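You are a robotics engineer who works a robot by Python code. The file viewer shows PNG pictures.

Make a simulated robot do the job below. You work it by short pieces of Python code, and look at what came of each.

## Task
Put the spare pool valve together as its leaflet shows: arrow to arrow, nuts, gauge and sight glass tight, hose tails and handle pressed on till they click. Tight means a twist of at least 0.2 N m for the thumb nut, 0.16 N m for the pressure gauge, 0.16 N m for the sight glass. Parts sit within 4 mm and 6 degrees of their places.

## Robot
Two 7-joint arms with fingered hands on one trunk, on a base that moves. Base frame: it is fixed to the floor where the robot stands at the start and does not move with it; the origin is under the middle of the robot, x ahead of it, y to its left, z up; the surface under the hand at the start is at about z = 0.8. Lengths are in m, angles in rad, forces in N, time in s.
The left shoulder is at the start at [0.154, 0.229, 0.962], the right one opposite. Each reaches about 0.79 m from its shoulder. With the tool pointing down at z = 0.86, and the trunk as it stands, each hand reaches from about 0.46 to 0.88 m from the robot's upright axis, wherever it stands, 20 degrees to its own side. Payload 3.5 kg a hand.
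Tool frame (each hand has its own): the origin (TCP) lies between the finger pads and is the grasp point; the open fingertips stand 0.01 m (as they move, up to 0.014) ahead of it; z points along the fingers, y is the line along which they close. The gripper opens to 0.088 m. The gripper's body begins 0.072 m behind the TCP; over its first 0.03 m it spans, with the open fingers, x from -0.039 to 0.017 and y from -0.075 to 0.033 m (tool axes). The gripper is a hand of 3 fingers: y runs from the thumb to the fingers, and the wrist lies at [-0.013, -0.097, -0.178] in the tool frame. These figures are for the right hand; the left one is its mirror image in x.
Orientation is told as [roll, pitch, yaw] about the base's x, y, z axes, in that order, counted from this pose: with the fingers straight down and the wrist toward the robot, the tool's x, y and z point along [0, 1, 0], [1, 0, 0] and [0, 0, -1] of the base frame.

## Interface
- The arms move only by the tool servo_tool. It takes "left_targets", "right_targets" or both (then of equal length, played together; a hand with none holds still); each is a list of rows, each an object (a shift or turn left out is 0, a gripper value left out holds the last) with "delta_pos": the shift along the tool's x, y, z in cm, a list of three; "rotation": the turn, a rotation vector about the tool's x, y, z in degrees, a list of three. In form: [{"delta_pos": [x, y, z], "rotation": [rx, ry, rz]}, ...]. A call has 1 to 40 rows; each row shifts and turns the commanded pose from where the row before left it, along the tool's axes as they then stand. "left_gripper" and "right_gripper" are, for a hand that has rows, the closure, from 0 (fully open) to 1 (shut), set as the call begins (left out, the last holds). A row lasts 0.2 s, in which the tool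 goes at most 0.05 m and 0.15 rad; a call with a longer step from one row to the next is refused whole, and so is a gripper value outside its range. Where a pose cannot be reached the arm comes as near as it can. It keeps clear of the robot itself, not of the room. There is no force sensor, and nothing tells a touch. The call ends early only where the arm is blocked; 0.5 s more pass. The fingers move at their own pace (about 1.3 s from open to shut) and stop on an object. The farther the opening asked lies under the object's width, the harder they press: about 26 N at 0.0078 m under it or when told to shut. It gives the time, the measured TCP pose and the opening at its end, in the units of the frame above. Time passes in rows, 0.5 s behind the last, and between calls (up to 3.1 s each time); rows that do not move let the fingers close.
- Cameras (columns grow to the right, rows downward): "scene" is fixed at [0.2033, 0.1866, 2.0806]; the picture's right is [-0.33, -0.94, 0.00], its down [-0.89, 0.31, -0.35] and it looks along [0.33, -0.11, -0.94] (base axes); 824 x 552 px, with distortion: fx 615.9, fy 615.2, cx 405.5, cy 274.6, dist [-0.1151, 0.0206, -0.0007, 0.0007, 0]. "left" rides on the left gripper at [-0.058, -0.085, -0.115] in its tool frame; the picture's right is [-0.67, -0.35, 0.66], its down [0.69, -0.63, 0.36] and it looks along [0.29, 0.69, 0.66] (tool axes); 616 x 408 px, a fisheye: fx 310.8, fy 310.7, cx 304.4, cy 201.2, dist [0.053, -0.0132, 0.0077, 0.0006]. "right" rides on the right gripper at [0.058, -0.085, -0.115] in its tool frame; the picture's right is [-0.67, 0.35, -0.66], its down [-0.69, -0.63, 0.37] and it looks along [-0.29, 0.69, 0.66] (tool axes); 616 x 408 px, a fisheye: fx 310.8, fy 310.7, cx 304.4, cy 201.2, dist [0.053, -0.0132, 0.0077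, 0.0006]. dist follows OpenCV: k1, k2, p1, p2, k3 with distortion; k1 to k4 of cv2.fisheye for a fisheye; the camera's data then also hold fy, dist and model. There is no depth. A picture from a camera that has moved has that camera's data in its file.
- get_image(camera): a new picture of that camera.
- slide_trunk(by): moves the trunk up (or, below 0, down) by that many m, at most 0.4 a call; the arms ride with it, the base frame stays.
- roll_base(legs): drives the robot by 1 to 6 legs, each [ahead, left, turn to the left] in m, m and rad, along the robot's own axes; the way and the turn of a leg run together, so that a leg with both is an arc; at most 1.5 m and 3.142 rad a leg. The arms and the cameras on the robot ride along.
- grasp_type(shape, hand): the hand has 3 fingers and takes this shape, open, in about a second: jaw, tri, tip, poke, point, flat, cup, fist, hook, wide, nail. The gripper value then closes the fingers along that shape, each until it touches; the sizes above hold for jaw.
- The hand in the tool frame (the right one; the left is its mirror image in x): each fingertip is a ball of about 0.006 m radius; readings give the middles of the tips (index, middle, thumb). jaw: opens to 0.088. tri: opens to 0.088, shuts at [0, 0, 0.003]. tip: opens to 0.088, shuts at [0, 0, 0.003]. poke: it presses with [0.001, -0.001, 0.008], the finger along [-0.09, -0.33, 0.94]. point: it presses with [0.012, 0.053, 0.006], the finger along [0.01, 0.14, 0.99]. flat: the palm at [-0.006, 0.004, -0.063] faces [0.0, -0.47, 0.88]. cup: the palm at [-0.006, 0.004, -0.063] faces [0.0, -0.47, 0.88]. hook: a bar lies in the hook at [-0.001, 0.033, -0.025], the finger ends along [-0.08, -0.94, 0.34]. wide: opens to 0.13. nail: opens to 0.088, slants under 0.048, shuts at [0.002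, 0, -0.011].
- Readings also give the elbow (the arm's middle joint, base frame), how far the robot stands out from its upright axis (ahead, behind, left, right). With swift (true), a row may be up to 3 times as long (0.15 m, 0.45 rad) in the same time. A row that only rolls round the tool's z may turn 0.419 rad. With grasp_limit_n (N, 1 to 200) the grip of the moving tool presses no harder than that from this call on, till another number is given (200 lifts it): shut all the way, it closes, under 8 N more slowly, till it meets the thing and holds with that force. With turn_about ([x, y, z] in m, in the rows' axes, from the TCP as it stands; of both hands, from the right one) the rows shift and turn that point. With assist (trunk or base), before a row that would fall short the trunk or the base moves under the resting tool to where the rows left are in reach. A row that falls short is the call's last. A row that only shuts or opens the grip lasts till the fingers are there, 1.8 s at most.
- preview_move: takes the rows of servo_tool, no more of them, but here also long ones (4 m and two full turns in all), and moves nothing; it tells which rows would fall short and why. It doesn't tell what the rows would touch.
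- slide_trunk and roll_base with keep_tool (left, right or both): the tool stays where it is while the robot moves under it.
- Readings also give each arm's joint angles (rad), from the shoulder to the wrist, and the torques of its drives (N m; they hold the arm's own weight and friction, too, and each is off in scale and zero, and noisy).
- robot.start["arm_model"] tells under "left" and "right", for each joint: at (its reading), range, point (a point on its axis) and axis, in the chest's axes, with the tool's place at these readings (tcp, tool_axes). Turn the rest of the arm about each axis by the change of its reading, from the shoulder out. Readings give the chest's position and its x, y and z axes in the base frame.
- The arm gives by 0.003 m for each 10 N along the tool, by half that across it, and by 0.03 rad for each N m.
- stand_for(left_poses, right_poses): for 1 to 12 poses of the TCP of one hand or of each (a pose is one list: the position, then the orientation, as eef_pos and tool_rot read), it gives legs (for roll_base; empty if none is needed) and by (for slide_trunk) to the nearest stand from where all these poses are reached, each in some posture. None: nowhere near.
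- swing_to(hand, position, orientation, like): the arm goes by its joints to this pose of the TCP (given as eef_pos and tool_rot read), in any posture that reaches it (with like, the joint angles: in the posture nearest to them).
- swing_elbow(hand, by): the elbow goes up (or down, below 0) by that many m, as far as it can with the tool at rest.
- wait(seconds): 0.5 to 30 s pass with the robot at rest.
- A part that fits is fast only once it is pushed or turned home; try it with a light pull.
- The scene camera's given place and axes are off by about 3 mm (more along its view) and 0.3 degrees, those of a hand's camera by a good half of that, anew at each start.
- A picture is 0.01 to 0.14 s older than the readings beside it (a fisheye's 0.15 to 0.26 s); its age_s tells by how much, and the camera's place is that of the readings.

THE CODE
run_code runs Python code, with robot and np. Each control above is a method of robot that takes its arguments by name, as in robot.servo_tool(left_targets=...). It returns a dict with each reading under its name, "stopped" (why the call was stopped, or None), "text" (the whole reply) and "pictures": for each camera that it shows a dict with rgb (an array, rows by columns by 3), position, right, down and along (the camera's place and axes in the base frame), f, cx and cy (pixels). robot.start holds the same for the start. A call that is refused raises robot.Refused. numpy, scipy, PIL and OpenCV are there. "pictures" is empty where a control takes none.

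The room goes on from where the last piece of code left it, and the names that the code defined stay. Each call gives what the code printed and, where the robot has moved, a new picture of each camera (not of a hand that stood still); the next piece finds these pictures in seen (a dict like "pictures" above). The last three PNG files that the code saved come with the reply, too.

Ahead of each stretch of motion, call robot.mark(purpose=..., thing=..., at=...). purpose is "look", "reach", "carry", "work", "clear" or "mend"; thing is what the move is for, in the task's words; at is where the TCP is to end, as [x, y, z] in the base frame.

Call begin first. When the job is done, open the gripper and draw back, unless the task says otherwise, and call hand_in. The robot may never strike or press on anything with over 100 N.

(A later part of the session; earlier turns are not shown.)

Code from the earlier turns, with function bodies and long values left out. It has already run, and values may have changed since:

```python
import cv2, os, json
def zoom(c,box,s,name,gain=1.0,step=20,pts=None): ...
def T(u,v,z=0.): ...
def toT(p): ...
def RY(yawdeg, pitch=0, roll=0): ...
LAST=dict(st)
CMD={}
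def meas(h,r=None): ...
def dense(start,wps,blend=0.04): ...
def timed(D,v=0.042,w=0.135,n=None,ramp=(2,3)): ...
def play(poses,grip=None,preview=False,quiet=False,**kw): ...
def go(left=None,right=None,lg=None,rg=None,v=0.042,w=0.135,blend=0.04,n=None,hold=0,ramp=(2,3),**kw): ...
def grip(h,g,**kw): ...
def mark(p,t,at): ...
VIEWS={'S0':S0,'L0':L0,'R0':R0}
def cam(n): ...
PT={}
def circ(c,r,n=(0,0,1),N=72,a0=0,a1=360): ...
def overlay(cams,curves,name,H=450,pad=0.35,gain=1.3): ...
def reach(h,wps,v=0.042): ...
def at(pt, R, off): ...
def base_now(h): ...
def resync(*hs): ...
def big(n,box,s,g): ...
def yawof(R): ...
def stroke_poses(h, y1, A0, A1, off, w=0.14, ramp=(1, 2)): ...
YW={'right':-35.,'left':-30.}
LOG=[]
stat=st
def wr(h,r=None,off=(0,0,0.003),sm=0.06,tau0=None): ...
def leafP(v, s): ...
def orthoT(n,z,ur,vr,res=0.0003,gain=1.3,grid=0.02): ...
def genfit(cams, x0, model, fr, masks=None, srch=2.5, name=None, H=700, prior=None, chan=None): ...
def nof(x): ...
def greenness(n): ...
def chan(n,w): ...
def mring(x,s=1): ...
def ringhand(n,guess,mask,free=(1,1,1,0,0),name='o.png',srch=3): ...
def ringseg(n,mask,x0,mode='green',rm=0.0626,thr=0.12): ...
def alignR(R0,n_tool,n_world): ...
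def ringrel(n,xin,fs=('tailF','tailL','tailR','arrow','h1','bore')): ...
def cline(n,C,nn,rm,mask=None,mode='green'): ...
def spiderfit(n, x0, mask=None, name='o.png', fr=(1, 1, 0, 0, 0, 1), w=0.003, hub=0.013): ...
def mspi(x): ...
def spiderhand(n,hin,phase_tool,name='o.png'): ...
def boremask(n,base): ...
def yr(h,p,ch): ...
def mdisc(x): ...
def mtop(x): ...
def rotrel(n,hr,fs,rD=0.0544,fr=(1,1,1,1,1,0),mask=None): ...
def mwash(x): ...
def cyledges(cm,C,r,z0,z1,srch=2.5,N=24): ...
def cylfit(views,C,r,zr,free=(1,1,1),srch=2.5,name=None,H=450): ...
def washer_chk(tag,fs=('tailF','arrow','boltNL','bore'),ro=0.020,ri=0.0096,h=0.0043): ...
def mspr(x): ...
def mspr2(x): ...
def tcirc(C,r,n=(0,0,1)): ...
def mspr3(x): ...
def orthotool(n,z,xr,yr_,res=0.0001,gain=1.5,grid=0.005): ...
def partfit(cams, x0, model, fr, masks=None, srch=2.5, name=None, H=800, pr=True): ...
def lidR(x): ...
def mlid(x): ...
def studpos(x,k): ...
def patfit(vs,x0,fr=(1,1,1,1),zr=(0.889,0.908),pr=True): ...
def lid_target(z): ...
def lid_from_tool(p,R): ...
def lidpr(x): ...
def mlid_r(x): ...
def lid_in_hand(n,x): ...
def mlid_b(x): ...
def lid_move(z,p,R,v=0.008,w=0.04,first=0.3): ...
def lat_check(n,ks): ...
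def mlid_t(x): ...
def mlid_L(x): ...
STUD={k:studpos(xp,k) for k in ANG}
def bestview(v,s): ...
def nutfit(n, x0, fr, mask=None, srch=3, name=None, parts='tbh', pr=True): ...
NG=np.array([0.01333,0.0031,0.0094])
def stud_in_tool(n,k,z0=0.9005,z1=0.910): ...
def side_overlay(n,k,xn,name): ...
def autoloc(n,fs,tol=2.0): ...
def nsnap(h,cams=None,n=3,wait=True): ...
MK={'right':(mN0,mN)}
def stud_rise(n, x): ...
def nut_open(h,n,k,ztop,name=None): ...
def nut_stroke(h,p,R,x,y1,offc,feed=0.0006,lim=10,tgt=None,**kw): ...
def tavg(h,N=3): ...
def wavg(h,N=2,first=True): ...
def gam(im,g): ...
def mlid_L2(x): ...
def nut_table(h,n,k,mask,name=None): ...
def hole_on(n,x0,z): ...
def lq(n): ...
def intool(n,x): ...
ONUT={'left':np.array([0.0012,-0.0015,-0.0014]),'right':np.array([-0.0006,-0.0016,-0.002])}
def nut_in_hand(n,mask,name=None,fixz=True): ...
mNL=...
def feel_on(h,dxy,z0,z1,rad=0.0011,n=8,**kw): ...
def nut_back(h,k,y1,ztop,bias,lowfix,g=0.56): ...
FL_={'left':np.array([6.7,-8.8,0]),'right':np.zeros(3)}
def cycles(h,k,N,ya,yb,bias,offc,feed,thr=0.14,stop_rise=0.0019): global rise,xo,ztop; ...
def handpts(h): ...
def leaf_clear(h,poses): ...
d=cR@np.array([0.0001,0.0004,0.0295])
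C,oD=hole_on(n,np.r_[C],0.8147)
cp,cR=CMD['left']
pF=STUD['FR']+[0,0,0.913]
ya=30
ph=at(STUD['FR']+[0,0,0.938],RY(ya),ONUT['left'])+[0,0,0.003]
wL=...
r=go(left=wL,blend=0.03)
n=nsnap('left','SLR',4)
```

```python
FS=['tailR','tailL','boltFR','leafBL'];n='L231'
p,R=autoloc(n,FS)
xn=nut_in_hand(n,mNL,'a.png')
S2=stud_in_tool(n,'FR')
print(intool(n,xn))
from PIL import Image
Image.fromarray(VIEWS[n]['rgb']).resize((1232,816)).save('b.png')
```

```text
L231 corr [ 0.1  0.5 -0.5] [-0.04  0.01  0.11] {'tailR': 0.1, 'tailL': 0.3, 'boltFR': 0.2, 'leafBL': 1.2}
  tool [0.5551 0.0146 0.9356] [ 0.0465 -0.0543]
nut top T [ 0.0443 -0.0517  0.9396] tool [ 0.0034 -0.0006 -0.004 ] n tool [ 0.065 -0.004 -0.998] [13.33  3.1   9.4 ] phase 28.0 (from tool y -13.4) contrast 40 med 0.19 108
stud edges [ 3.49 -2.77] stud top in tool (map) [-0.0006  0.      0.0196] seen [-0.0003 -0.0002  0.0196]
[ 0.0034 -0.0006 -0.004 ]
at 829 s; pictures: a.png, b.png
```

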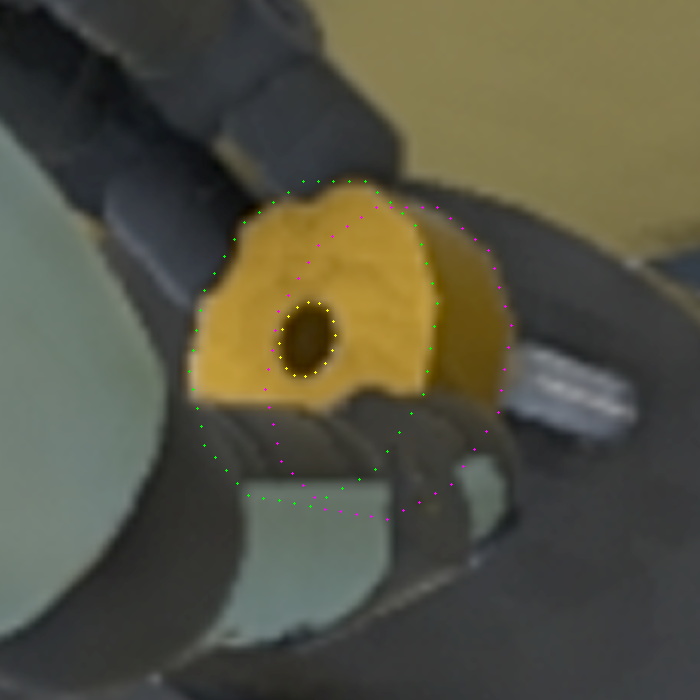

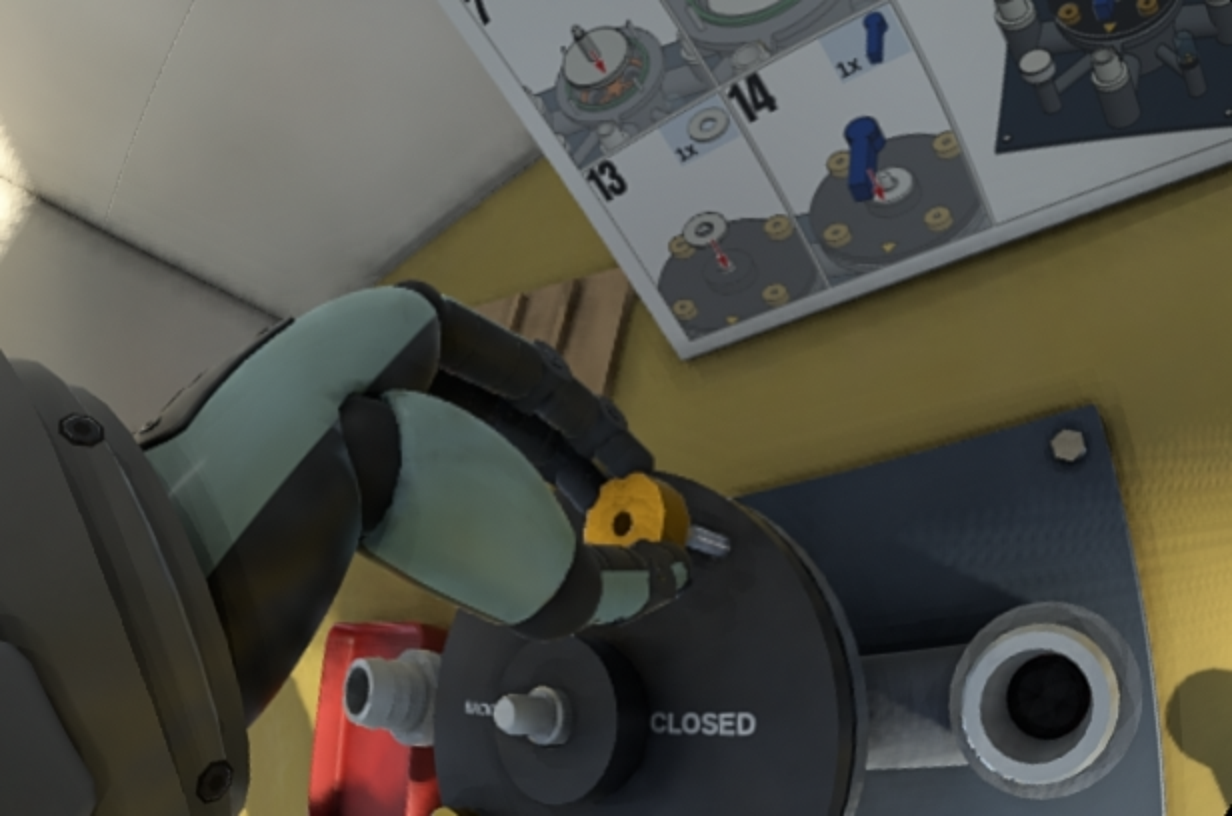

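```python
nR='R231'
try:
    pr_,Rr_=autoloc(nR,['tailR','tailL','boltFR','leafBL','boltNR','boltNL'] if 'boltNR' in PT else FS)
except Exception as e:print(e)
print(list(PT))
Image.fromarray(VIEWS[nR]['rgb']).resize((1232,816)).save('b.png')
cm=cam(nR);nn=nof(xn)
overlay([cm],[circ(xn[:3],0.0135,nn,24),circ(xn[:3]-0.0094*nn,0.0135,nn,24),circ(STUD['FR']+[0,0,0.9152],0.003,N=10)],'a.png',700,0.8,1.4)
```

```text
R231 corr [-0.2 -1.   0.1] [-0.09  0.03 -0.01] {'tailR': 0.4, 'leafBL': 2.4, 'boltNR': 0.1}
  tool [ 0.3238 -0.1278  0.9831] [-0.1269 -0.2634]
['nutA', 'nutB', 'nutC', 'nutD', 'lidFL', 'lidFR', 'lidNL', 'lidNR', 'lidhole', 'h3', 'h4', 'arrow', 'lidarrow', 'blue1', 'blue2', 'boltFR', 'boltFL', 'leafBL', 'leafBR', 'tail1', 'portR', 'portF', 'spider', 'sgstud', 'fa0', 'fa1', 'fa2', 'fa3', 'portL', 'boltNL', 'gstud', 'h0', 'h1', 'h2', 'gauge', 'tailF', 'tailR', 'tailL', 'gbase', 'sbase', 'bore', 'flange', 'boltNR', 'stemtop', 'lidarr2', 'topFL', 'topNL', 'topNR', 'topFR']
at 829 s; pictures: b.png, a.png
```

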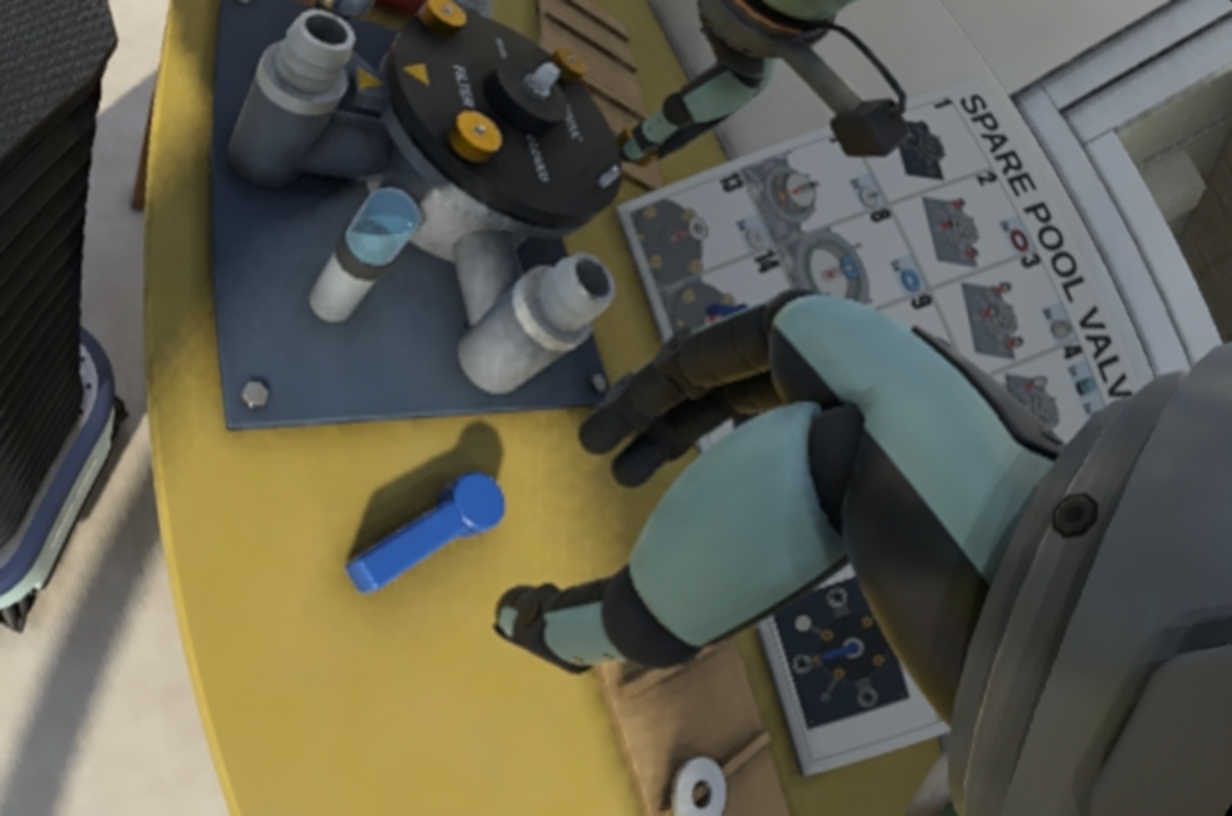

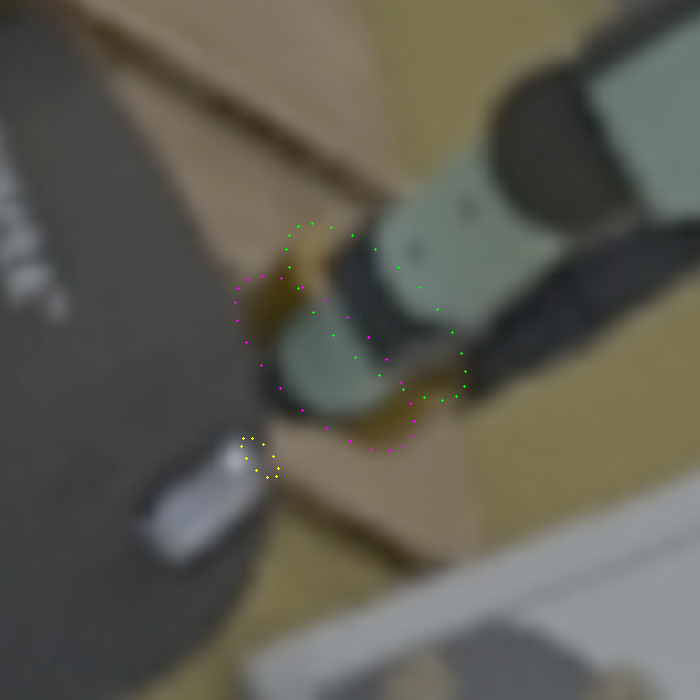

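```python
r=feel_on('left',(-0.0028,0.0002),0.010,0.0158)
w_=wr('left');stat('left')
n=nsnap('left','LR');p,R=autoloc(n,FS);xn=nut_in_hand(n,mNL,'a.png');S2=stud_in_tool(n,'FR',0.8995,0.903)
cm=cam('R'+n[1:]);nn=nof(xn)
overlay([cm],[circ(xn[:3],0.0135,nn,24),circ(xn[:3]-0.0094*nn,0.0135,nn,24),circ(STUD['FR']+[0,0,0.9152],0.003,N=10)],'b.png',700,0.8,1.4)
```

```text
t 831.3 stopped None
left p [0.5554 0.0078 0.925 ] T [ 0.0489 -0.0607] rpyT [-0.4  0.  30.1] dev mm [-0.5 -2.4  2. ] deg [-0.17 -0.07 -0.08] w 0.02
   q [ 2.438  0.812 -2.138  1.944  2.182 -1.688  3.016] elb [0.5586, 0.2223, 1.2659] tau [8.54, 2.29, 1.51, -2.34, 0.27, 0.32, 0.19]
  F [ 0.5  1.  -7.6] Ftool [1.  0.7 7.6] M [-0.01 -0.02  0.02] sdMz 0.06 chi2 [1.4]
yaw 30 tau [8.54, 2.29, 1.51, -2.34, 0.27, 0.32, 0.19] dev [-0.5 -2.4  2. ] tips [[-5.4, 13.5], [9.6, 14.2], [0.3, -17.4]]
L232 corr [-0.  -0.3 -1.3] [-0.06 -0.04  0.1 ] {'tailR': 0.1, 'tailL': 0.4, 'boltFR': 0.2, 'leafBL': 1.4}
  tool [0.5563 0.0096 0.9213] [ 0.0492 -0.0587]
nut top T [ 0.047  -0.0555  0.9253] tool [ 0.0039 -0.0003 -0.004 ] n tool [-0.024 -0.108 -0.994] [13.33  3.1   9.4 ] phase 0.5 (from tool y -10.8) contrast 17 med 0.29 107
stud edges [ 2.41 -1.94] stud top in tool (map) [ 0.0046 -0.0001  0.0053] seen [ 0.0048 -0.0003  0.0053]
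at 832 s; pictures: scene, left, a.png, b.png
```

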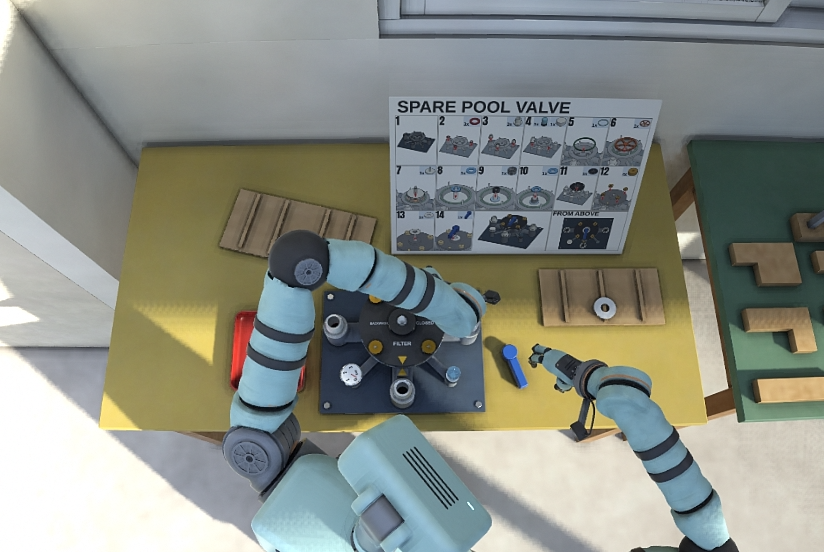

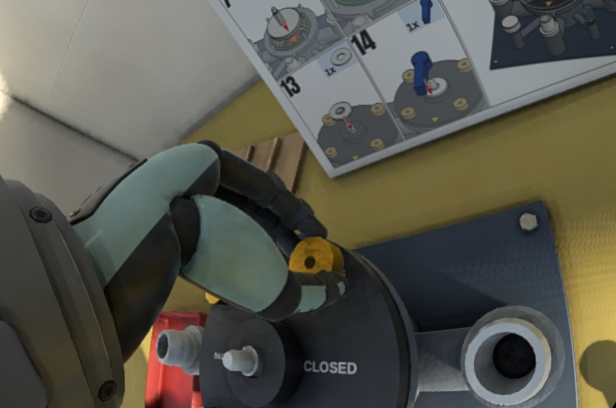

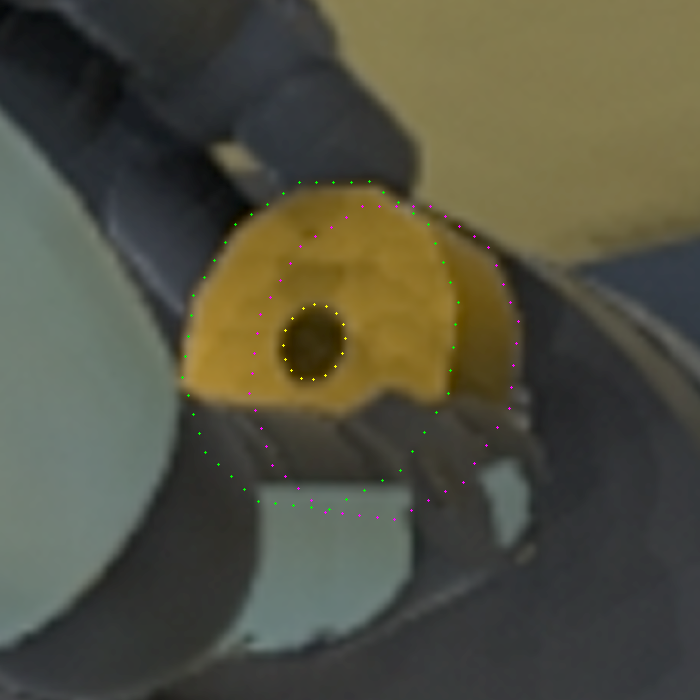

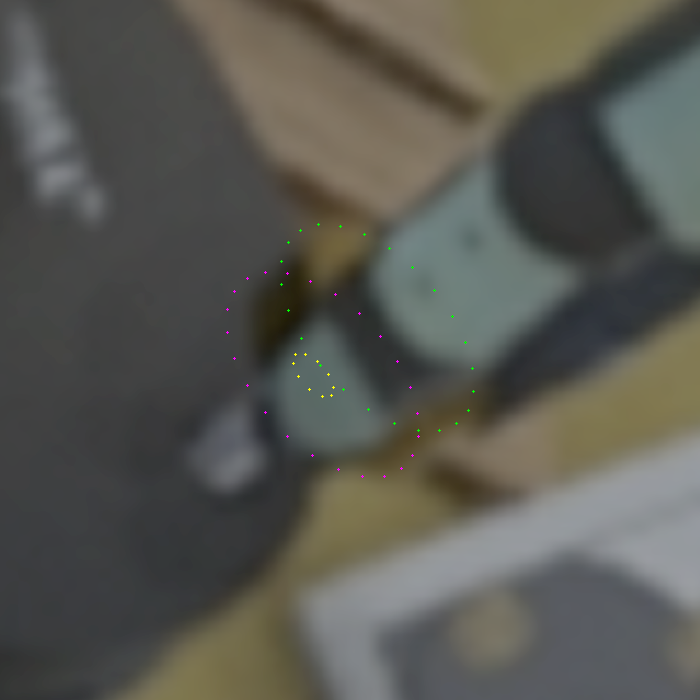

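```python
for nn_ in ['L231',n]:
    xx=nut_in_hand(nn_,mNL,None,fixz=False)
ims=[]
for nn_ in ['L231',n]:
    ims.append(big(nn_,(280,215,380,315),7,1.5) if False else cv2.resize(VIEWS[nn_]['rgb'][215:315,280:380],None,fx=7,fy=7,interpolation=cv2.INTER_LANCZOS4))
Image.fromarray(gam(np.hstack(ims),1.6) if False else np.clip(255*(np.hstack(ims)/255.)**(1/1.6),0,255).astype('uint8')).save('a.png')
ims=[]
for nn_ in ['R231','R'+n[1:]]:
    ims.append(cv2.resize(VIEWS[nn_]['rgb'][45:115,285:355],None,fx=10,fy=10,interpolation=cv2.INTER_LANCZOS4))
Image.fromarray(np.clip(255*(np.hstack(ims)/255.)**(1/1.8),0,255).astype('uint8')).save('b.png')
```

```text
nut top T [ 0.0439 -0.0525  0.9406] tool [ 0.0029 -0.0013 -0.005 ] n tool [ 0.069  0.007 -0.998] [13.33  3.1   9.4 ] phase 28.0 (from tool y -13.4) contrast 42 med 0.23 108
nut top T [ 0.0456 -0.0582  0.9287] tool [ 0.0023 -0.0029 -0.0074] n tool [-0.027 -0.044 -0.999] [13.33  3.1   9.4 ] phase 2.0 (from tool y -9.3) contrast 31 med 0.22 106
at 832 s; pictures: a.png, b.png
```

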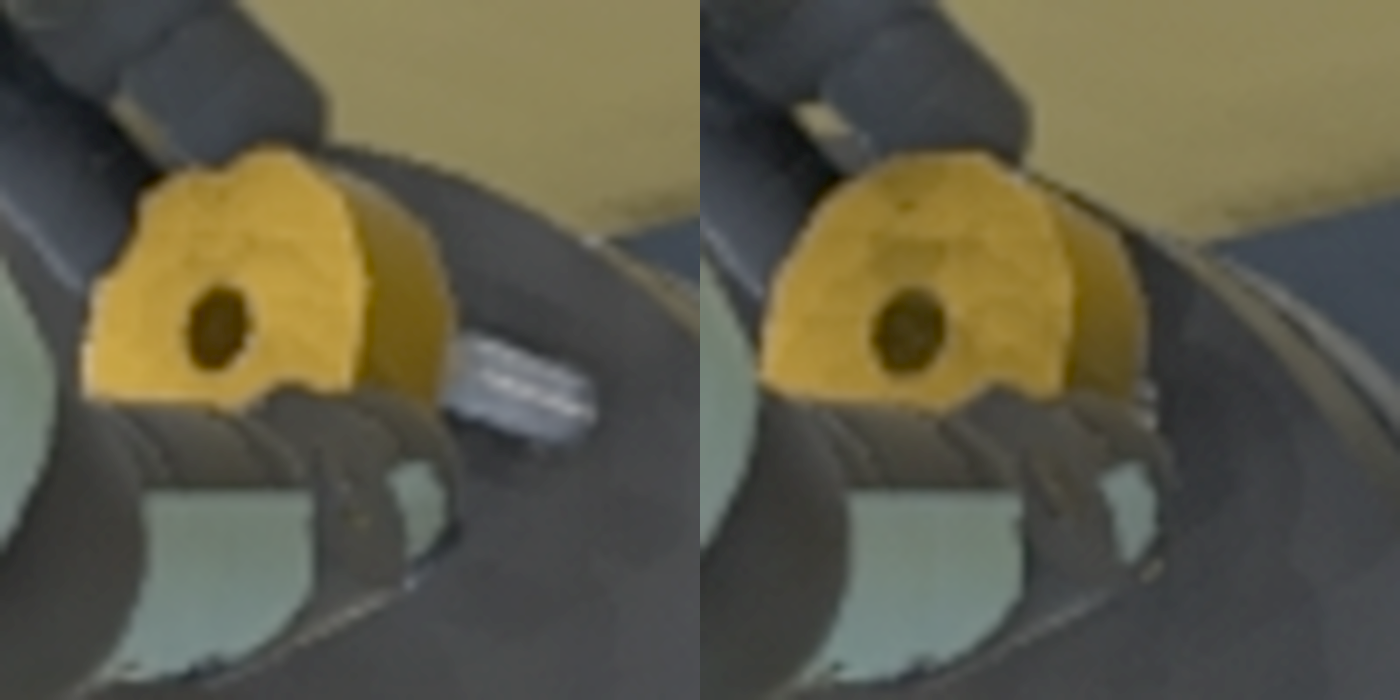

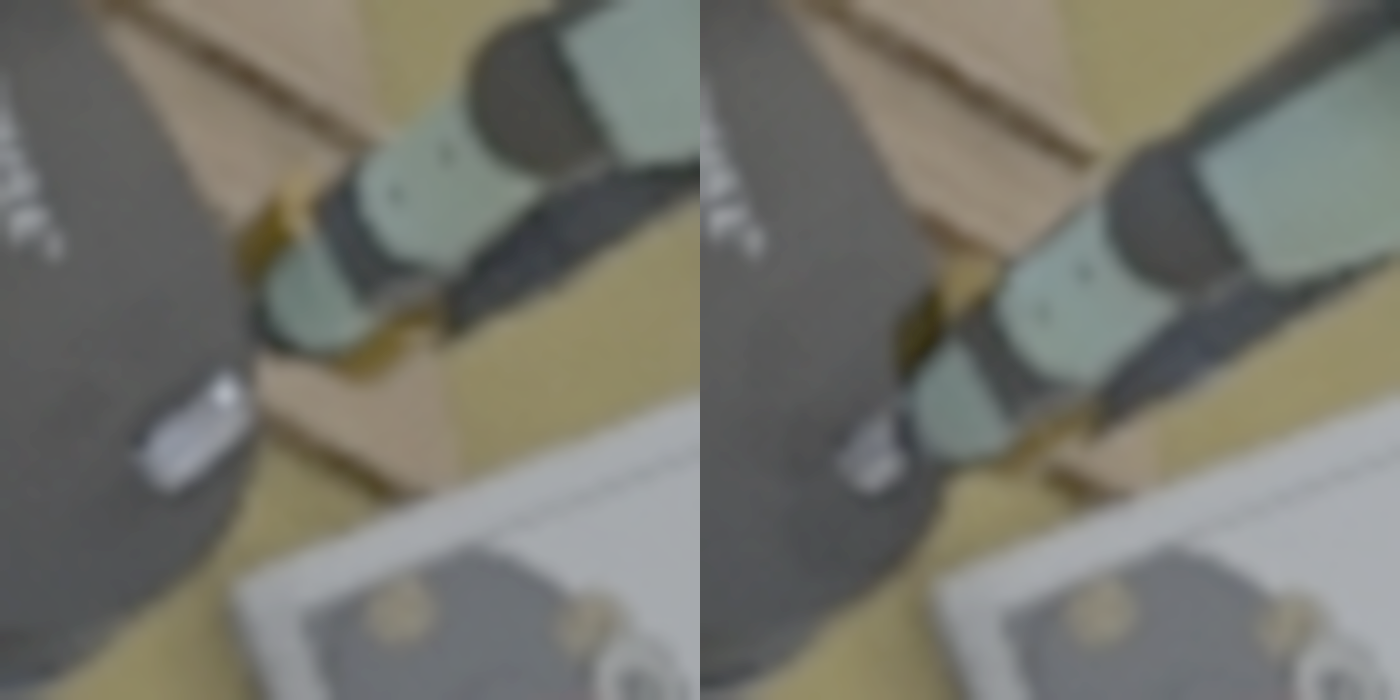

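```python
print(type(LOG),len(LOG));print(LOG[-1].keys())
for i in range(len(LOG)-75,len(LOG)):
    r_=LOG[i]
    try:
        p_,R_=meas('left',r_)
        print(i,round(r_['time'],1) if 'time' in r_ else '',toT(p_).round(4),round(yawof(R_)),(np.array(r_['left_fingertips'])[:,1]*1e3).round(1),end='');wr('left',r_)
    except Exception as e:print(i,e)
```

```text
.5  0.4  0.3] Ftool [ 0.5 -0.2 -0.3] M [-0.01 -0.01 -0.02] sdMz 0.06 chi2 [1.7]
249  [0.0453 0.051  0.9115] -125 [ 13.9  16.  -15.9]  F [-0.3 -4.7 -0.1] Ftool [3.6 3.  0.1] M [ 0.01  0.   -0.11] sdMz 0.05 chi2 [1.7]
250  [0.0491 0.0463 0.9124] 45 [ 24.7  25.4 -26.7]  F [-0.4  0.5  0.2] Ftool [ 0.6 -0.1 -0.2] M [-0.02 -0.   -0.03] sdMz 0.06 chi2 [5.]
251  [0.0491 0.0465 0.9126] 45 [ 24.7  25.4 -26.7]  F [ 0.3  0.4 -0.2] Ftool [0.2 0.4 0.2] M [-0.01  0.01 -0.01] sdMz 0.06 chi2 [1.3]
252  [0.043  0.0502 0.9135] -125 [ 11.8  13.9 -16.8]  F [-1.6  0.9  0.4] Ftool [-1.7  0.8 -0.4] M [-0.   -0.01  0.06] sdMz 0.05 chi2 [3.6]
253  [0.0431 0.0503 0.9136] -125 [ 13.   13.9 -18. ]  F [-1.9  0.8  0.1] Ftool [-1.8  1.1 -0.1] M [ 0.   -0.02  0.04] sdMz 0.05 chi2 [3.6]
254  [0.0499 0.0472 0.9128] 45 [ 25.9  25.9 -26. ]  F [-0.2  0.2  0.2] Ftool [ 0.3 -0.  -0.2] M [-0.01  0.03  0.  ] sdMz 0.06 chi2 [4.1]
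255  [0.0499 0.0472 0.9129] 45 [ 25.9  25.9 -26. ]  F [ 0.  -0.  -0.2] Ftool [-0.   0.   0.2] M [-0.01 -0.01 -0.06] sdMz 0.06 chi2 [1.2]
256  [0.0443 0.0504 0.91  ] -125 [ 11.9  13.8 -15.8]  F [ 2.9 -4.2 -1.3] Ftool [5.1 0.2 1.4] M [ 0.01  0.   -0.22] sdMz 0.05 chi2 [2.5]
257  [0.0443 0.0504 0.9101] -125 [ 11.9  13.8 -16.6]  F [ 1.9 -4.5 -2.6] Ftool [4.8 1.1 2.6] M [-0.   -0.   -0.12] sdMz 0.05 chi2 [0.4]
258  [0.0443 0.0504 0.9101] -125 [ 11.9  13.8 -16.6]  F [ 2.6 -4.7 -2. ] Ftool [5.3 0.7 2. ] M [-0.    0.   -0.12] sdMz 0.05 chi2 [0.1]
259  [0.0441 0.0489 0.9101] -125 [ 26.4  25.8 -28.8]  F [-0.3  0.3  0.2] Ftool [-0.4  0.  -0.2] M [-0.01 -0.01  0.01] sdMz 0.05 chi2 [1.9]
260  [0.0598 0.2491 0.9764] -80 [ 26.4  25.8 -28.8]  F [-0.   0.3  0.5] Ftool [-0.1 -0.3 -0.5] M [-0.01 -0.   -0.06] sdMz 0.05 chi2 [1.2]
261  [0.0598 0.2492 0.9763] -80 [ 26.4  25.8 -28.8]  F [-0.4  0.2  0.1] Ftool [-0.4 -0.1 -0.1] M [ 0. -0.  0.] sdMz 0.05 chi2 [0.2]
262  [0.0598 0.2491 0.9764] -80 [ 26.4  25.8 -28.8]  F [ 0.   0.2 -0.1] Ftool [-0.  -0.2  0.1] M [-0.02 -0.01 -0.03] sdMz 0.05 chi2 [4.3]
263  [0.0598 0.2493 0.9763] -80 [ 26.4  25.8 -28.8]  F [-0.6  0.1 -0. ] Ftool [-0.7 -0.   0. ] M [ 0.01 -0.01  0.01] sdMz 0.05 chi2 [2.1]
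264  [0.0598 0.2487 0.9767] -80 [ 26.4  25.8 -28.8]  F [-0.1 -0.   0.1] Ftool [-0.1  0.  -0.1] M [-0.01 -0.01 -0.04] sdMz 0.05 chi2 [2.1]
265  [0.0599 0.2491 0.9765] -80 [ 26.4  25.8 -28.8]  F [ 0.1 -0.4 -0.3] Ftool [0.2 0.4 0.3] M [ 0.01 -0.   -0.04] sdMz 0.05 chi2 [0.8]
266  [0.0598 0.249  0.9766] -80 [ 26.4  25.8 -28.8]  F [0.3 0.  0. ] Ftool [ 0.3 -0.1 -0. ] M [-0.01 -0.   -0.01] sdMz 0.05 chi2 [1.6]
267  [0.06   0.2487 0.9763] -80 [ 26.4  25.8 -28.8]  F [-0.4  0.7  1.2] Ftool [-0.5 -0.6 -1.2] M [ 0.   -0.   -0.04] sdMz 0.05 chi2 [0.5]
268  [0.0598 0.2489 0.9767] -80 [ 26.4  25.8 -28.8]  F [ 0.2 -0.  -0.1] Ftool [ 0.2 -0.   0.1] M [-0.01  0.   -0.06] sdMz 0.05 chi2 [0.6]
269  [0.0598 0.249  0.9766] -80 [ 26.4  25.8 -28.8]  F [-0.1  0.5  0.4] Ftool [-0.1 -0.5 -0.4] M [-0. -0. -0.] sdMz 0.05 chi2 [0.1]
270  [0.0599 0.2491 0.9766] -80 [ 26.4  25.8 -28.8]  F [-0.   0.  -0.1] Ftool [-0.1 -0.   0.1] M [-0.   -0.01  0.01] sdMz 0.05 chi2 [0.8]
271  [0.0601 0.2491 0.9764] -80 [ 26.4  25.8 -28.8]  F [0.1 0.2 0.4] Ftool [ 0.  -0.2 -0.4] M [ 0.01 -0.01 -0.02] sdMz 0.05 chi2 [0.7]
272  [0.0598 0.2491 0.9766] -80 [ 26.4  25.8 -28.8]  F [-0.4 -0.  -0.3] Ftool [-0.4  0.1  0.3] M [ 0. -0. -0.] sdMz 0.05 chi2 [0.1]
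273  [0.0599 0.2492 0.9766] -80 [ 26.4  25.8 -28.8]  F [-0.   0.   0.2] Ftool [-0.  -0.  -0.2] M [-0.   -0.   -0.02] sdMz 0.05 chi2 [0.7]
274  [0.0598 0.249  0.9766] -80 [ 26.4  25.8 -28.8]  F [-0.4  0.2  0. ] Ftool [-0.4 -0.1 -0. ] M [ 0.   -0.02  0.03] sdMz 0.05 chi2 [4.7]
275  [0.0598 0.2491 0.9766] -80 [ 26.4  25.8 -28.8]  F [ 0.3 -0.4 -0.4] Ftool [0.3 0.4 0.4] M [ 0.01  0.   -0.02] sdMz 0.05 chi2 [0.8]
276  [0.0598 0.249  0.9766] -80 [ 26.4  25.8 -28.8]  F [-0.5  0.7  0.4] Ftool [-0.6 -0.6 -0.4] M [-0.01 -0.    0.03] sdMz 0.05 chi2 [0.6]
277  [0.0599 0.2491 0.9765] -80 [ 26.4  25.8 -28.8]  F [-0.   0.2  0. ] Ftool [-0.1 -0.2 -0. ] M [-0.01 -0.    0.01] sdMz 0.05 chi2 [1.9]
278  [0.0599 0.249  0.9766] -80 [ 26.4  25.8 -28.8]  F [-0.2  0.  -0.2] Ftool [-0.2 -0.   0.2] M [-0.   -0.01 -0.01] sdMz 0.05 chi2 [0.9]
279  [0.0598 0.249  0.9766] -80 [ 26.4  25.8 -28.8]  F [0.1 0.4 0.6] Ftool [ 0.  -0.4 -0.6] M [-0.01  0.   -0.06] sdMz 0.05 chi2 [0.2]
280  [0.06   0.2494 0.9763] -80 [ 26.4  25.8 -28.8]  F [-0.4  0.3  0.6] Ftool [-0.4 -0.2 -0.6] M [-0.   -0.01  0.04] sdMz 0.05 chi2 [1.5]
281  [0.0599 0.2491 0.9765] -80 [ 26.4  25.8 -28.8]  F [ 0.  -0.1  0. ] Ftool [ 0.   0.1 -0. ] M [ 0.   -0.01  0.  ] sdMz 0.05 chi2 [0.4]
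282  [0.0599 0.2491 0.9766] -80 [ 26.4  25.8 -28.8]  F [-0.3  0.1 -0.1] Ftool [-0.3 -0.1  0.1] M [ 0.   -0.   -0.01] sdMz 0.05 chi2 [0.3]
283  [0.0602 0.2489 0.9766] -80 [ 26.4  25.8 -28.8]  F [ 0.2  0.1 -0.1] Ftool [ 0.2 -0.1  0.1] M [-0.02 -0.01 -0.07] sdMz 0.05 chi2 [6.]
284  [0.0598 0.2492 0.9765] -80 [ 26.4  25.8 -28.8]  F [-0.2 -0.2 -0.3] Ftool [-0.1  0.2  0.3] M [0.01 0.   0.03] sdMz 0.05 chi2 [0.4]
285  [0.0599 0.2492 0.9765] -80 [ 26.4  25.8 -28.8]  F [0.  0.1 0.5] Ftool [ 0.  -0.2 -0.5] M [-0.   -0.01  0.02] sdMz 0.05 chi2 [0.7]
286  [0.0598 0.2489 0.9766] -80 [ 26.4  25.8 -28.8]  F [-0.4  0.2  0.1] Ftool [-0.4 -0.1 -0.1] M [-0.    0.   -0.05] sdMz 0.05 chi2 [0.9]
287  [0.0598 0.2493 0.9765] -80 [ 26.4  25.8 -28.8]  F [ 0.1 -0.6 -0.7] Ftool [0.1 0.5 0.7] M [ 0.01 -0.   -0.03] sdMz 0.05 chi2 [0.8]
288  [0.0598 0.2491 0.9766] -80 [ 26.4  25.8 -28.8]  F [ 0.2 -0.2 -0.4] Ftool [0.2 0.1 0.4] M [-0.01 -0.01 -0.05] sdMz 0.05 chi2 [2.2]
289  [0.0599 0.2513 0.9751] -80 [ 26.4  25.8 -28.8]  F [-0.   0.3  0.1] Ftool [-0.1 -0.3 -0.1] M [-0.02 -0.   -0.05] sdMz 0.05 chi2 [2.3]
290  [0.0598 0.2512 0.9751] -80 [ 26.4  25.8 -28.8]  F [ 0.1 -0.3 -0.4] Ftool [0.1 0.2 0.4] M [ 0.    0.01 -0.03] sdMz 0.05 chi2 [0.9]
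291  [0.0598 0.2512 0.975 ] -80 [ 26.4  25.8 -28.8]  F [ 0.3 -0.4 -0.2] Ftool [0.3 0.3 0.2] M [ 0.01 -0.   -0.03] sdMz 0.05 chi2 [0.2]
292  [0.06   0.2495 0.9775] -80 [ 26.4  25.8 -28.8]  F [ 0.2 -0.2 -0.2] Ftool [0.2 0.2 0.2] M [ 0.02 -0.01  0.01] sdMz 0.05 chi2 [2.]
293  [0.0601 0.2495 0.9774] -80 [ 26.4  25.8 -28.8]  F [-0.   0.   0.2] Ftool [-0.  -0.  -0.2] M [ 0.01 -0.01  0.02] sdMz 0.05 chi2 [2.1]
294  [0.0598 0.2502 0.9777] -80 [ 26.4  25.8 -28.8]  F [ 0.1 -0.1 -0.1] Ftool [0.1 0.  0.1] M [ 0.    0.   -0.01] sdMz 0.05 chi2 [0.1]
295  [0.1756 0.0762 0.9774] -110 [ 26.4  25.8 -28.8]  F [0.3 0.6 0.3] Ftool [-0.1 -0.6 -0.3] M [-0.02  0.02 -0.07] sdMz 0.05 chi2 [2.6]
296  [0.1777 0.0782 0.9761] -110 [ 26.4  25.8 -28.8]  F [-0.3 -0.1 -0.3] Ftool [-0.2  0.3  0.3] M [ 0.   -0.01 -0.  ] sdMz 0.05 chi2 [1.7]
297  [0.386  0.0546 0.8456] -40 [ 26.4  25.8 -28.5]  F [ 0.5 -0.3 -0.7] Ftool [0.3 0.5 0.7] M [-0.    0.   -0.05] sdMz 0.06 chi2 [0.3]
298  [0.3863 0.0564 0.8455] -40 [ 26.4  25.8 -28.5]  F [ 0.2  0.1 -0.4] Ftool [ 0.2 -0.   0.4] M [-0.01  0.01 -0.09] sdMz 0.06 chi2 [2.7]
299  [0.3878 0.0554 0.8135] -37 [ 26.4  25.8 -28.5]  F [ 0.  -0.   0.1] Ftool [-0.   0.  -0.1] M [ 0.01 -0.01  0.03] sdMz 0.06 chi2 [2.8]
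300  [0.3878 0.0554 0.8137] -37 [ 26.4  25.8 -28.5]  F [ 0.1 -0.  -0.1] Ftool [0.  0.1 0.1] M [ 0.01 -0.01  0.02] sdMz 0.06 chi2 [1.3]
301  [0.3878 0.0551 0.8138] -37 [ 15.5  16.8 -19. ]  F [ 0.1 -0.1 -0.7] Ftool [0.  0.2 0.7] M [-0.   -0.    0.02] sdMz 0.06 chi2 [1.]
302  [0.3877 0.0553 0.8137] -37 [ 15.1  15.4 -16.4]  F [-0.  -0.1 -0.6] Ftool [-0.1  0.   0.6] M [0.   0.   0.02] sdMz 0.06 chi2 [1.1]
303  [ 0.0474 -0.0563  0.9396] 30 [ 14.1  15.5 -16.6]  F [-0.3 -0.3  0.2] Ftool [-0.2 -0.4 -0.2] M [-0.01 -0.02  0.02] sdMz 0.06 chi2 [2.5]
304  [ 0.0466 -0.0566  0.9394] 30 [ 14.1  15.5 -16.6]  F [-0.3  0.1  0.8] Ftool [ 0.1 -0.2 -0.8] M [-0.    0.01 -0.03] sdMz 0.06 chi2 [0.7]
305  [ 0.0489 -0.0607  0.925 ] 30 [ 13.5  14.2 -17.4]  F [ 0.5  1.  -7.6] Ftool [1.  0.7 7.6] M [-0.01 -0.02  0.02] sdMz 0.06 chi2 [1.4]
306  [ 0.0489 -0.0607  0.925 ] 30 [ 13.5  14.2 -17.4]  F [ 1.   0.8 -7.6] Ftool [0.6 1.1 7.6] M [-0.01 -0.   -0.  ] sdMz 0.06 chi2 [1.2]
at 832 s; pictures: none, as the robot has not moved
```

```python
for i in range(195,236):
    r_=LOG[i]
    p_,R_=meas('left',r_)
    if p_[2]<0.95:
        print(i,toT(p_).round(4),round(yawof(R_)),(np.array(r_['left_fingertips'])[:,1]*1e3).round(1),end='');wr('left',r_)
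```

```text
220 [0.1428 0.0081 0.8376] -95 [ 27.6  25.9 -27.4]  F [0.2 0.3 0.7] Ftool [ 0.1 -0.4 -0.7] M [-0.   -0.01  0.05] sdMz 0.05 chi2 [1.5]
221 [0.1424 0.0082 0.8375] -95 [ 27.6  25.9 -27.4]  F [ 0. -0.  0.] Ftool [ 0.  0. -0.] M [-0.   -0.   -0.05] sdMz 0.05 chi2 [0.6]
222 [0.1419 0.0096 0.8168] -95 [ 27.6  25.9 -27.4]  F [-0.2  0.1  0.3] Ftool [-0.2 -0.  -0.3] M [ 0.01 -0.01  0.  ] sdMz 0.05 chi2 [0.9]
223 [0.1419 0.0096 0.8168] -95 [ 27.6  25.9 -27.4]  F [-0.2  0.2 -0.1] Ftool [-0.2 -0.1  0.1] M [ 0.   -0.    0.02] sdMz 0.05 chi2 [0.1]
224 [0.1428 0.0088 0.8164] -106 [ 27.6  25.9 -27.4]  F [-0.1 -0.2 -0.1] Ftool [0.  0.3 0.1] M [ 0.02 -0.02  0.02] sdMz 0.05 chi2 [4.7]
225 [0.143  0.0089 0.8164] -106 [ 27.6  25.9 -27.4]  F [0.3 0.1 0.2] Ftool [ 0.2 -0.3 -0.2] M [-0.01 -0.01  0.02] sdMz 0.05 chi2 [4.]
226 [0.1429 0.0091 0.8165] -106 [ 14.7  14.2 -17.4]  F [ 0.3  0.1 -0.2] Ftool [ 0.2 -0.2  0.2] M [-0.02  0.01  0.01] sdMz 0.05 chi2 [2.3]
227 [0.1428 0.0089 0.8166] -106 [ 15.6  14.2 -18.1]  F [ 0.5  0.4 -0.8] Ftool [ 0.1 -0.6  0.8] M [ 0.    0.   -0.01] sdMz 0.05 chi2 [1.1]
228 [0.0492 0.0489 0.9411] 45 [ 13.9  14.2 -18.2]  F [-0.6  0.2  1.2] Ftool [ 0.4 -0.4 -1.2] M [ 0.02 -0.01  0.06] sdMz 0.06 chi2 [4.4]
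229 [0.0492 0.049  0.941 ] 45 [ 13.9  14.2 -18.2]  F [0.1 0.1 0.3] Ftool [ 0.1  0.1 -0.3] M [-0.02  0.01 -0.02] sdMz 0.06 chi2 [2.9]
230 [0.0486 0.0483 0.9251] 45 [ 14.7  14.1 -18.1]  F [-0.4 -0.2  0.7] Ftool [-0.  -0.4 -0.7] M [ 0.01 -0.02  0.05] sdMz 0.06 chi2 [2.7]
231 [0.0494 0.0481 0.9253] 45 [ 14.7  14.1 -18.1]  F [-0.4  0.2  1. ] Ftool [ 0.4 -0.3 -1. ] M [-0.01  0.01 -0.01] sdMz 0.06 chi2 [0.6]
232 [0.0457 0.0474 0.9183] -125 [ 14.6  13.1 -17.9]  F [-1.9  1.9 -4. ] Ftool [-2.7  0.4  4. ] M [-0.    0.   -0.02] sdMz 0.05 chi2 [0.4]
233 [0.0456 0.0474 0.9183] -125 [ 14.6  13.1 -17.9]  F [-2.   3.  -3.7] Ftool [-3.6 -0.1  3.7] M [ 0.   -0.01 -0.01] sdMz 0.05 chi2 [1.1]
234 [0.0479 0.0494 0.9153] 45 [ 24.8  26.1 -26.6]  F [-0.6  0.   1.5] Ftool [ 0.3 -0.5 -1.5] M [ 0.01  0.02 -0.09] sdMz 0.06 chi2 [2.1]
235 [0.048  0.0492 0.9154] 45 [ 24.8  26.1 -26.6]  F [ 0.2 -0.1 -0. ] Ftool [-0.2  0.2  0. ] M [-0.    0.01  0.01] sdMz 0.06 chi2 [0.6]
at 832 s; pictures: none, as the robot has not moved
```

```python
print(CMD['left'][0],base_now('left')[0],meas('left')[0])
```

```text
[0.5559 0.0102 0.923 ] [0.5561 0.0083 0.924 ] [0.5554 0.0078 0.925 ]
at 832 s; pictures: none, as the robot has not moved
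```

```python
cp,cR=CMD['left'];dxy=cR@np.array([0.0018,0.0011,0]);dxy[2]=0
P=[cp+dxy*0.4+[0,0,0.0014],cp+dxy+[0,0,0.0014]]
for i in range(1,8):
    a=2*np.pi*i/6;r_=0.0009*min(1,i/1.5,(7-i)/1.5);P.append(cp+dxy+[r_*np.cos(a),r_*np.sin(a),0.0014-0.0017*i/7])
mark('mend','thumb nut',P[-1]);r=play({'left':[(p_,cR) for p_ in P]})
w_=wr('left');stat('left')
n=nsnap('left','LR');p,R=autoloc(n,FS);xn=nut_in_hand(n,mNL,'a.png',fixz=False);print('stud in tool',R.T@(STUD['FR']+[0,0,0.9152]-p))
```

```text
t 833.8 stopped None
left p [0.5581 0.011  0.9217] T [ 0.0505 -0.0568] rpyT [-0.3  0.1 30.2] dev mm [ 1.5 -1.2 -1. ] deg [-0.08  0.07  0.03] w 0.0194
   q [ 2.438  0.819 -2.143  1.958  2.173 -1.682  3.023] elb [0.5587, 0.222, 1.2672] tau [12.32, 3.88, 2.75, -3.41, -0.29, -0.2, 0.25]
  F [0.2 0.8 0.7] Ftool [ 0.7  0.4 -0.7] M [-0.02  0.    0.01] sdMz 0.05 chi2 [5.3]
yaw 30 tau [12.32, 3.88, 2.75, -3.41, -0.29, -0.2, 0.25] dev [ 1.5 -1.2 -1. ] tips [[-5.7, 13.2], [8.5, 14.4], [1.1, -15.5]]
L233 corr [-0.5 -0.9 -0.1] [-0.06 -0.01  0.07] {'tailR': 0.1, 'tailL': 0.4, 'boltFR': 0.1, 'leafBL': 1.2}
  tool [0.5577 0.0124 0.9188] [ 0.0497 -0.0556]
nut top T [ 0.0464 -0.0537  0.9244] tool [ 0.0033 -0.0019 -0.0056] n tool [ 0.093 -0.024 -0.995] [13.33  3.1   9.4 ] phase 25.5 (from tool y 14.1) contrast 55 med 0.23 109
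stud in tool [ 0.0022 -0.0021  0.0036]
at 834 s; pictures: scene, a.png
```

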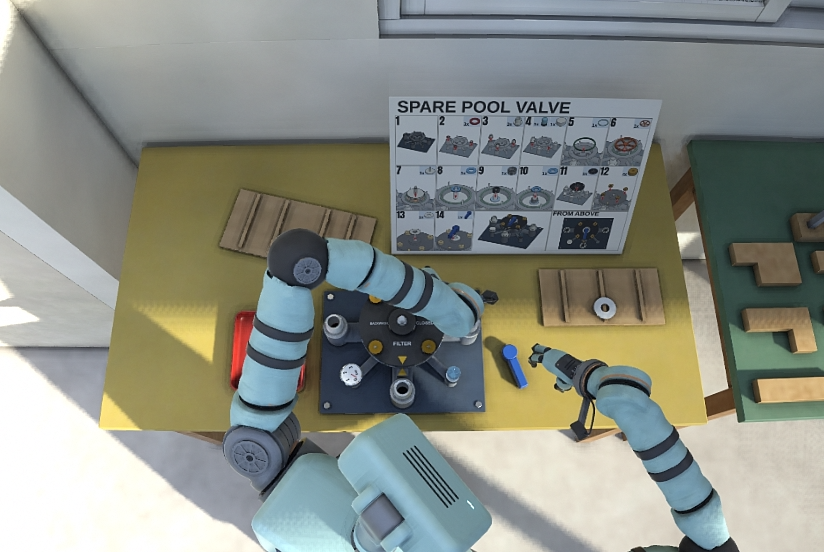

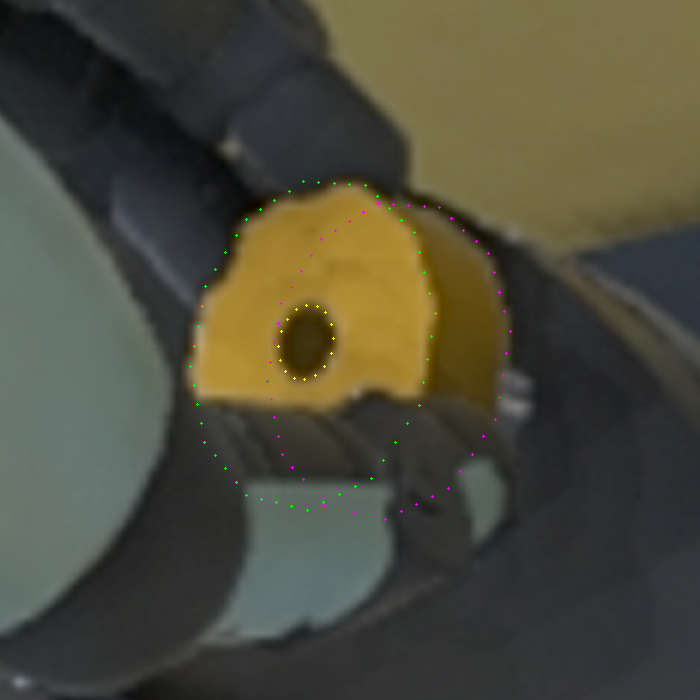

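```python
h='left';resync(h);cp,cR=CMD[h];YW[h]=yawof(cR);off=np.array([0.0036,-0.0016,0]);A0=cp+cR@off
dz=0.0078
P=[(cp-[0,0,dz*f],cR) for f in(0.35,0.75,1)]
P+=stroke_poses(h,-140,A0-[0,0,dz],A0-[0,0,dz+0.0008],off)
mark('work','thumb nut',P[-1][0]);r=play({h:P})
w_=wr(h);stat(h);FL_[h]=w_[:3]
n=nsnap(h);xn=nut_in_hand(n,MK[h][1],'a.png',fixz=False)
```

```text
t 839.8 stopped None
left p [0.5535 0.0178 0.9136] T [ 0.0439 -0.0518] rpyT [   0.2    0.2 -140. ] dev mm [1.  0.7 1. ] deg [-0.13 -0.3  -0.01] w 0.0196
   q [ 1.785  1.239 -1.522  1.702  2.744 -1.316 -0.876] elb [0.659, 0.3258, 1.1429] tau [12.51, 2.86, 6.27, -2.91, 0.49, 0.81, 0.12]
  F [-1.  -3.3  0.2] Ftool [ 2.8  2.1 -0.2] M [ 0.01  0.02 -0.08] sdMz 0.05 chi2 [3.8]
yaw -140 tau [12.51, 2.86, 6.27, -2.91, 0.49, 0.81, 0.12] dev [1.  0.7 1. ] tips [[-5.7, 13.2], [8.5, 13.9], [-1.0, -16.1]]
nut top T [ 0.0491 -0.0519  0.9164] tool [ 0.002  -0.0039 -0.0066] n tool [ 0.024  0.034 -0.999] [13.33  3.1   9.4 ] phase 14.5 (from tool y -6.8) contrast 46 med 0.25 85
at 840 s; pictures: scene, left, a.png
```

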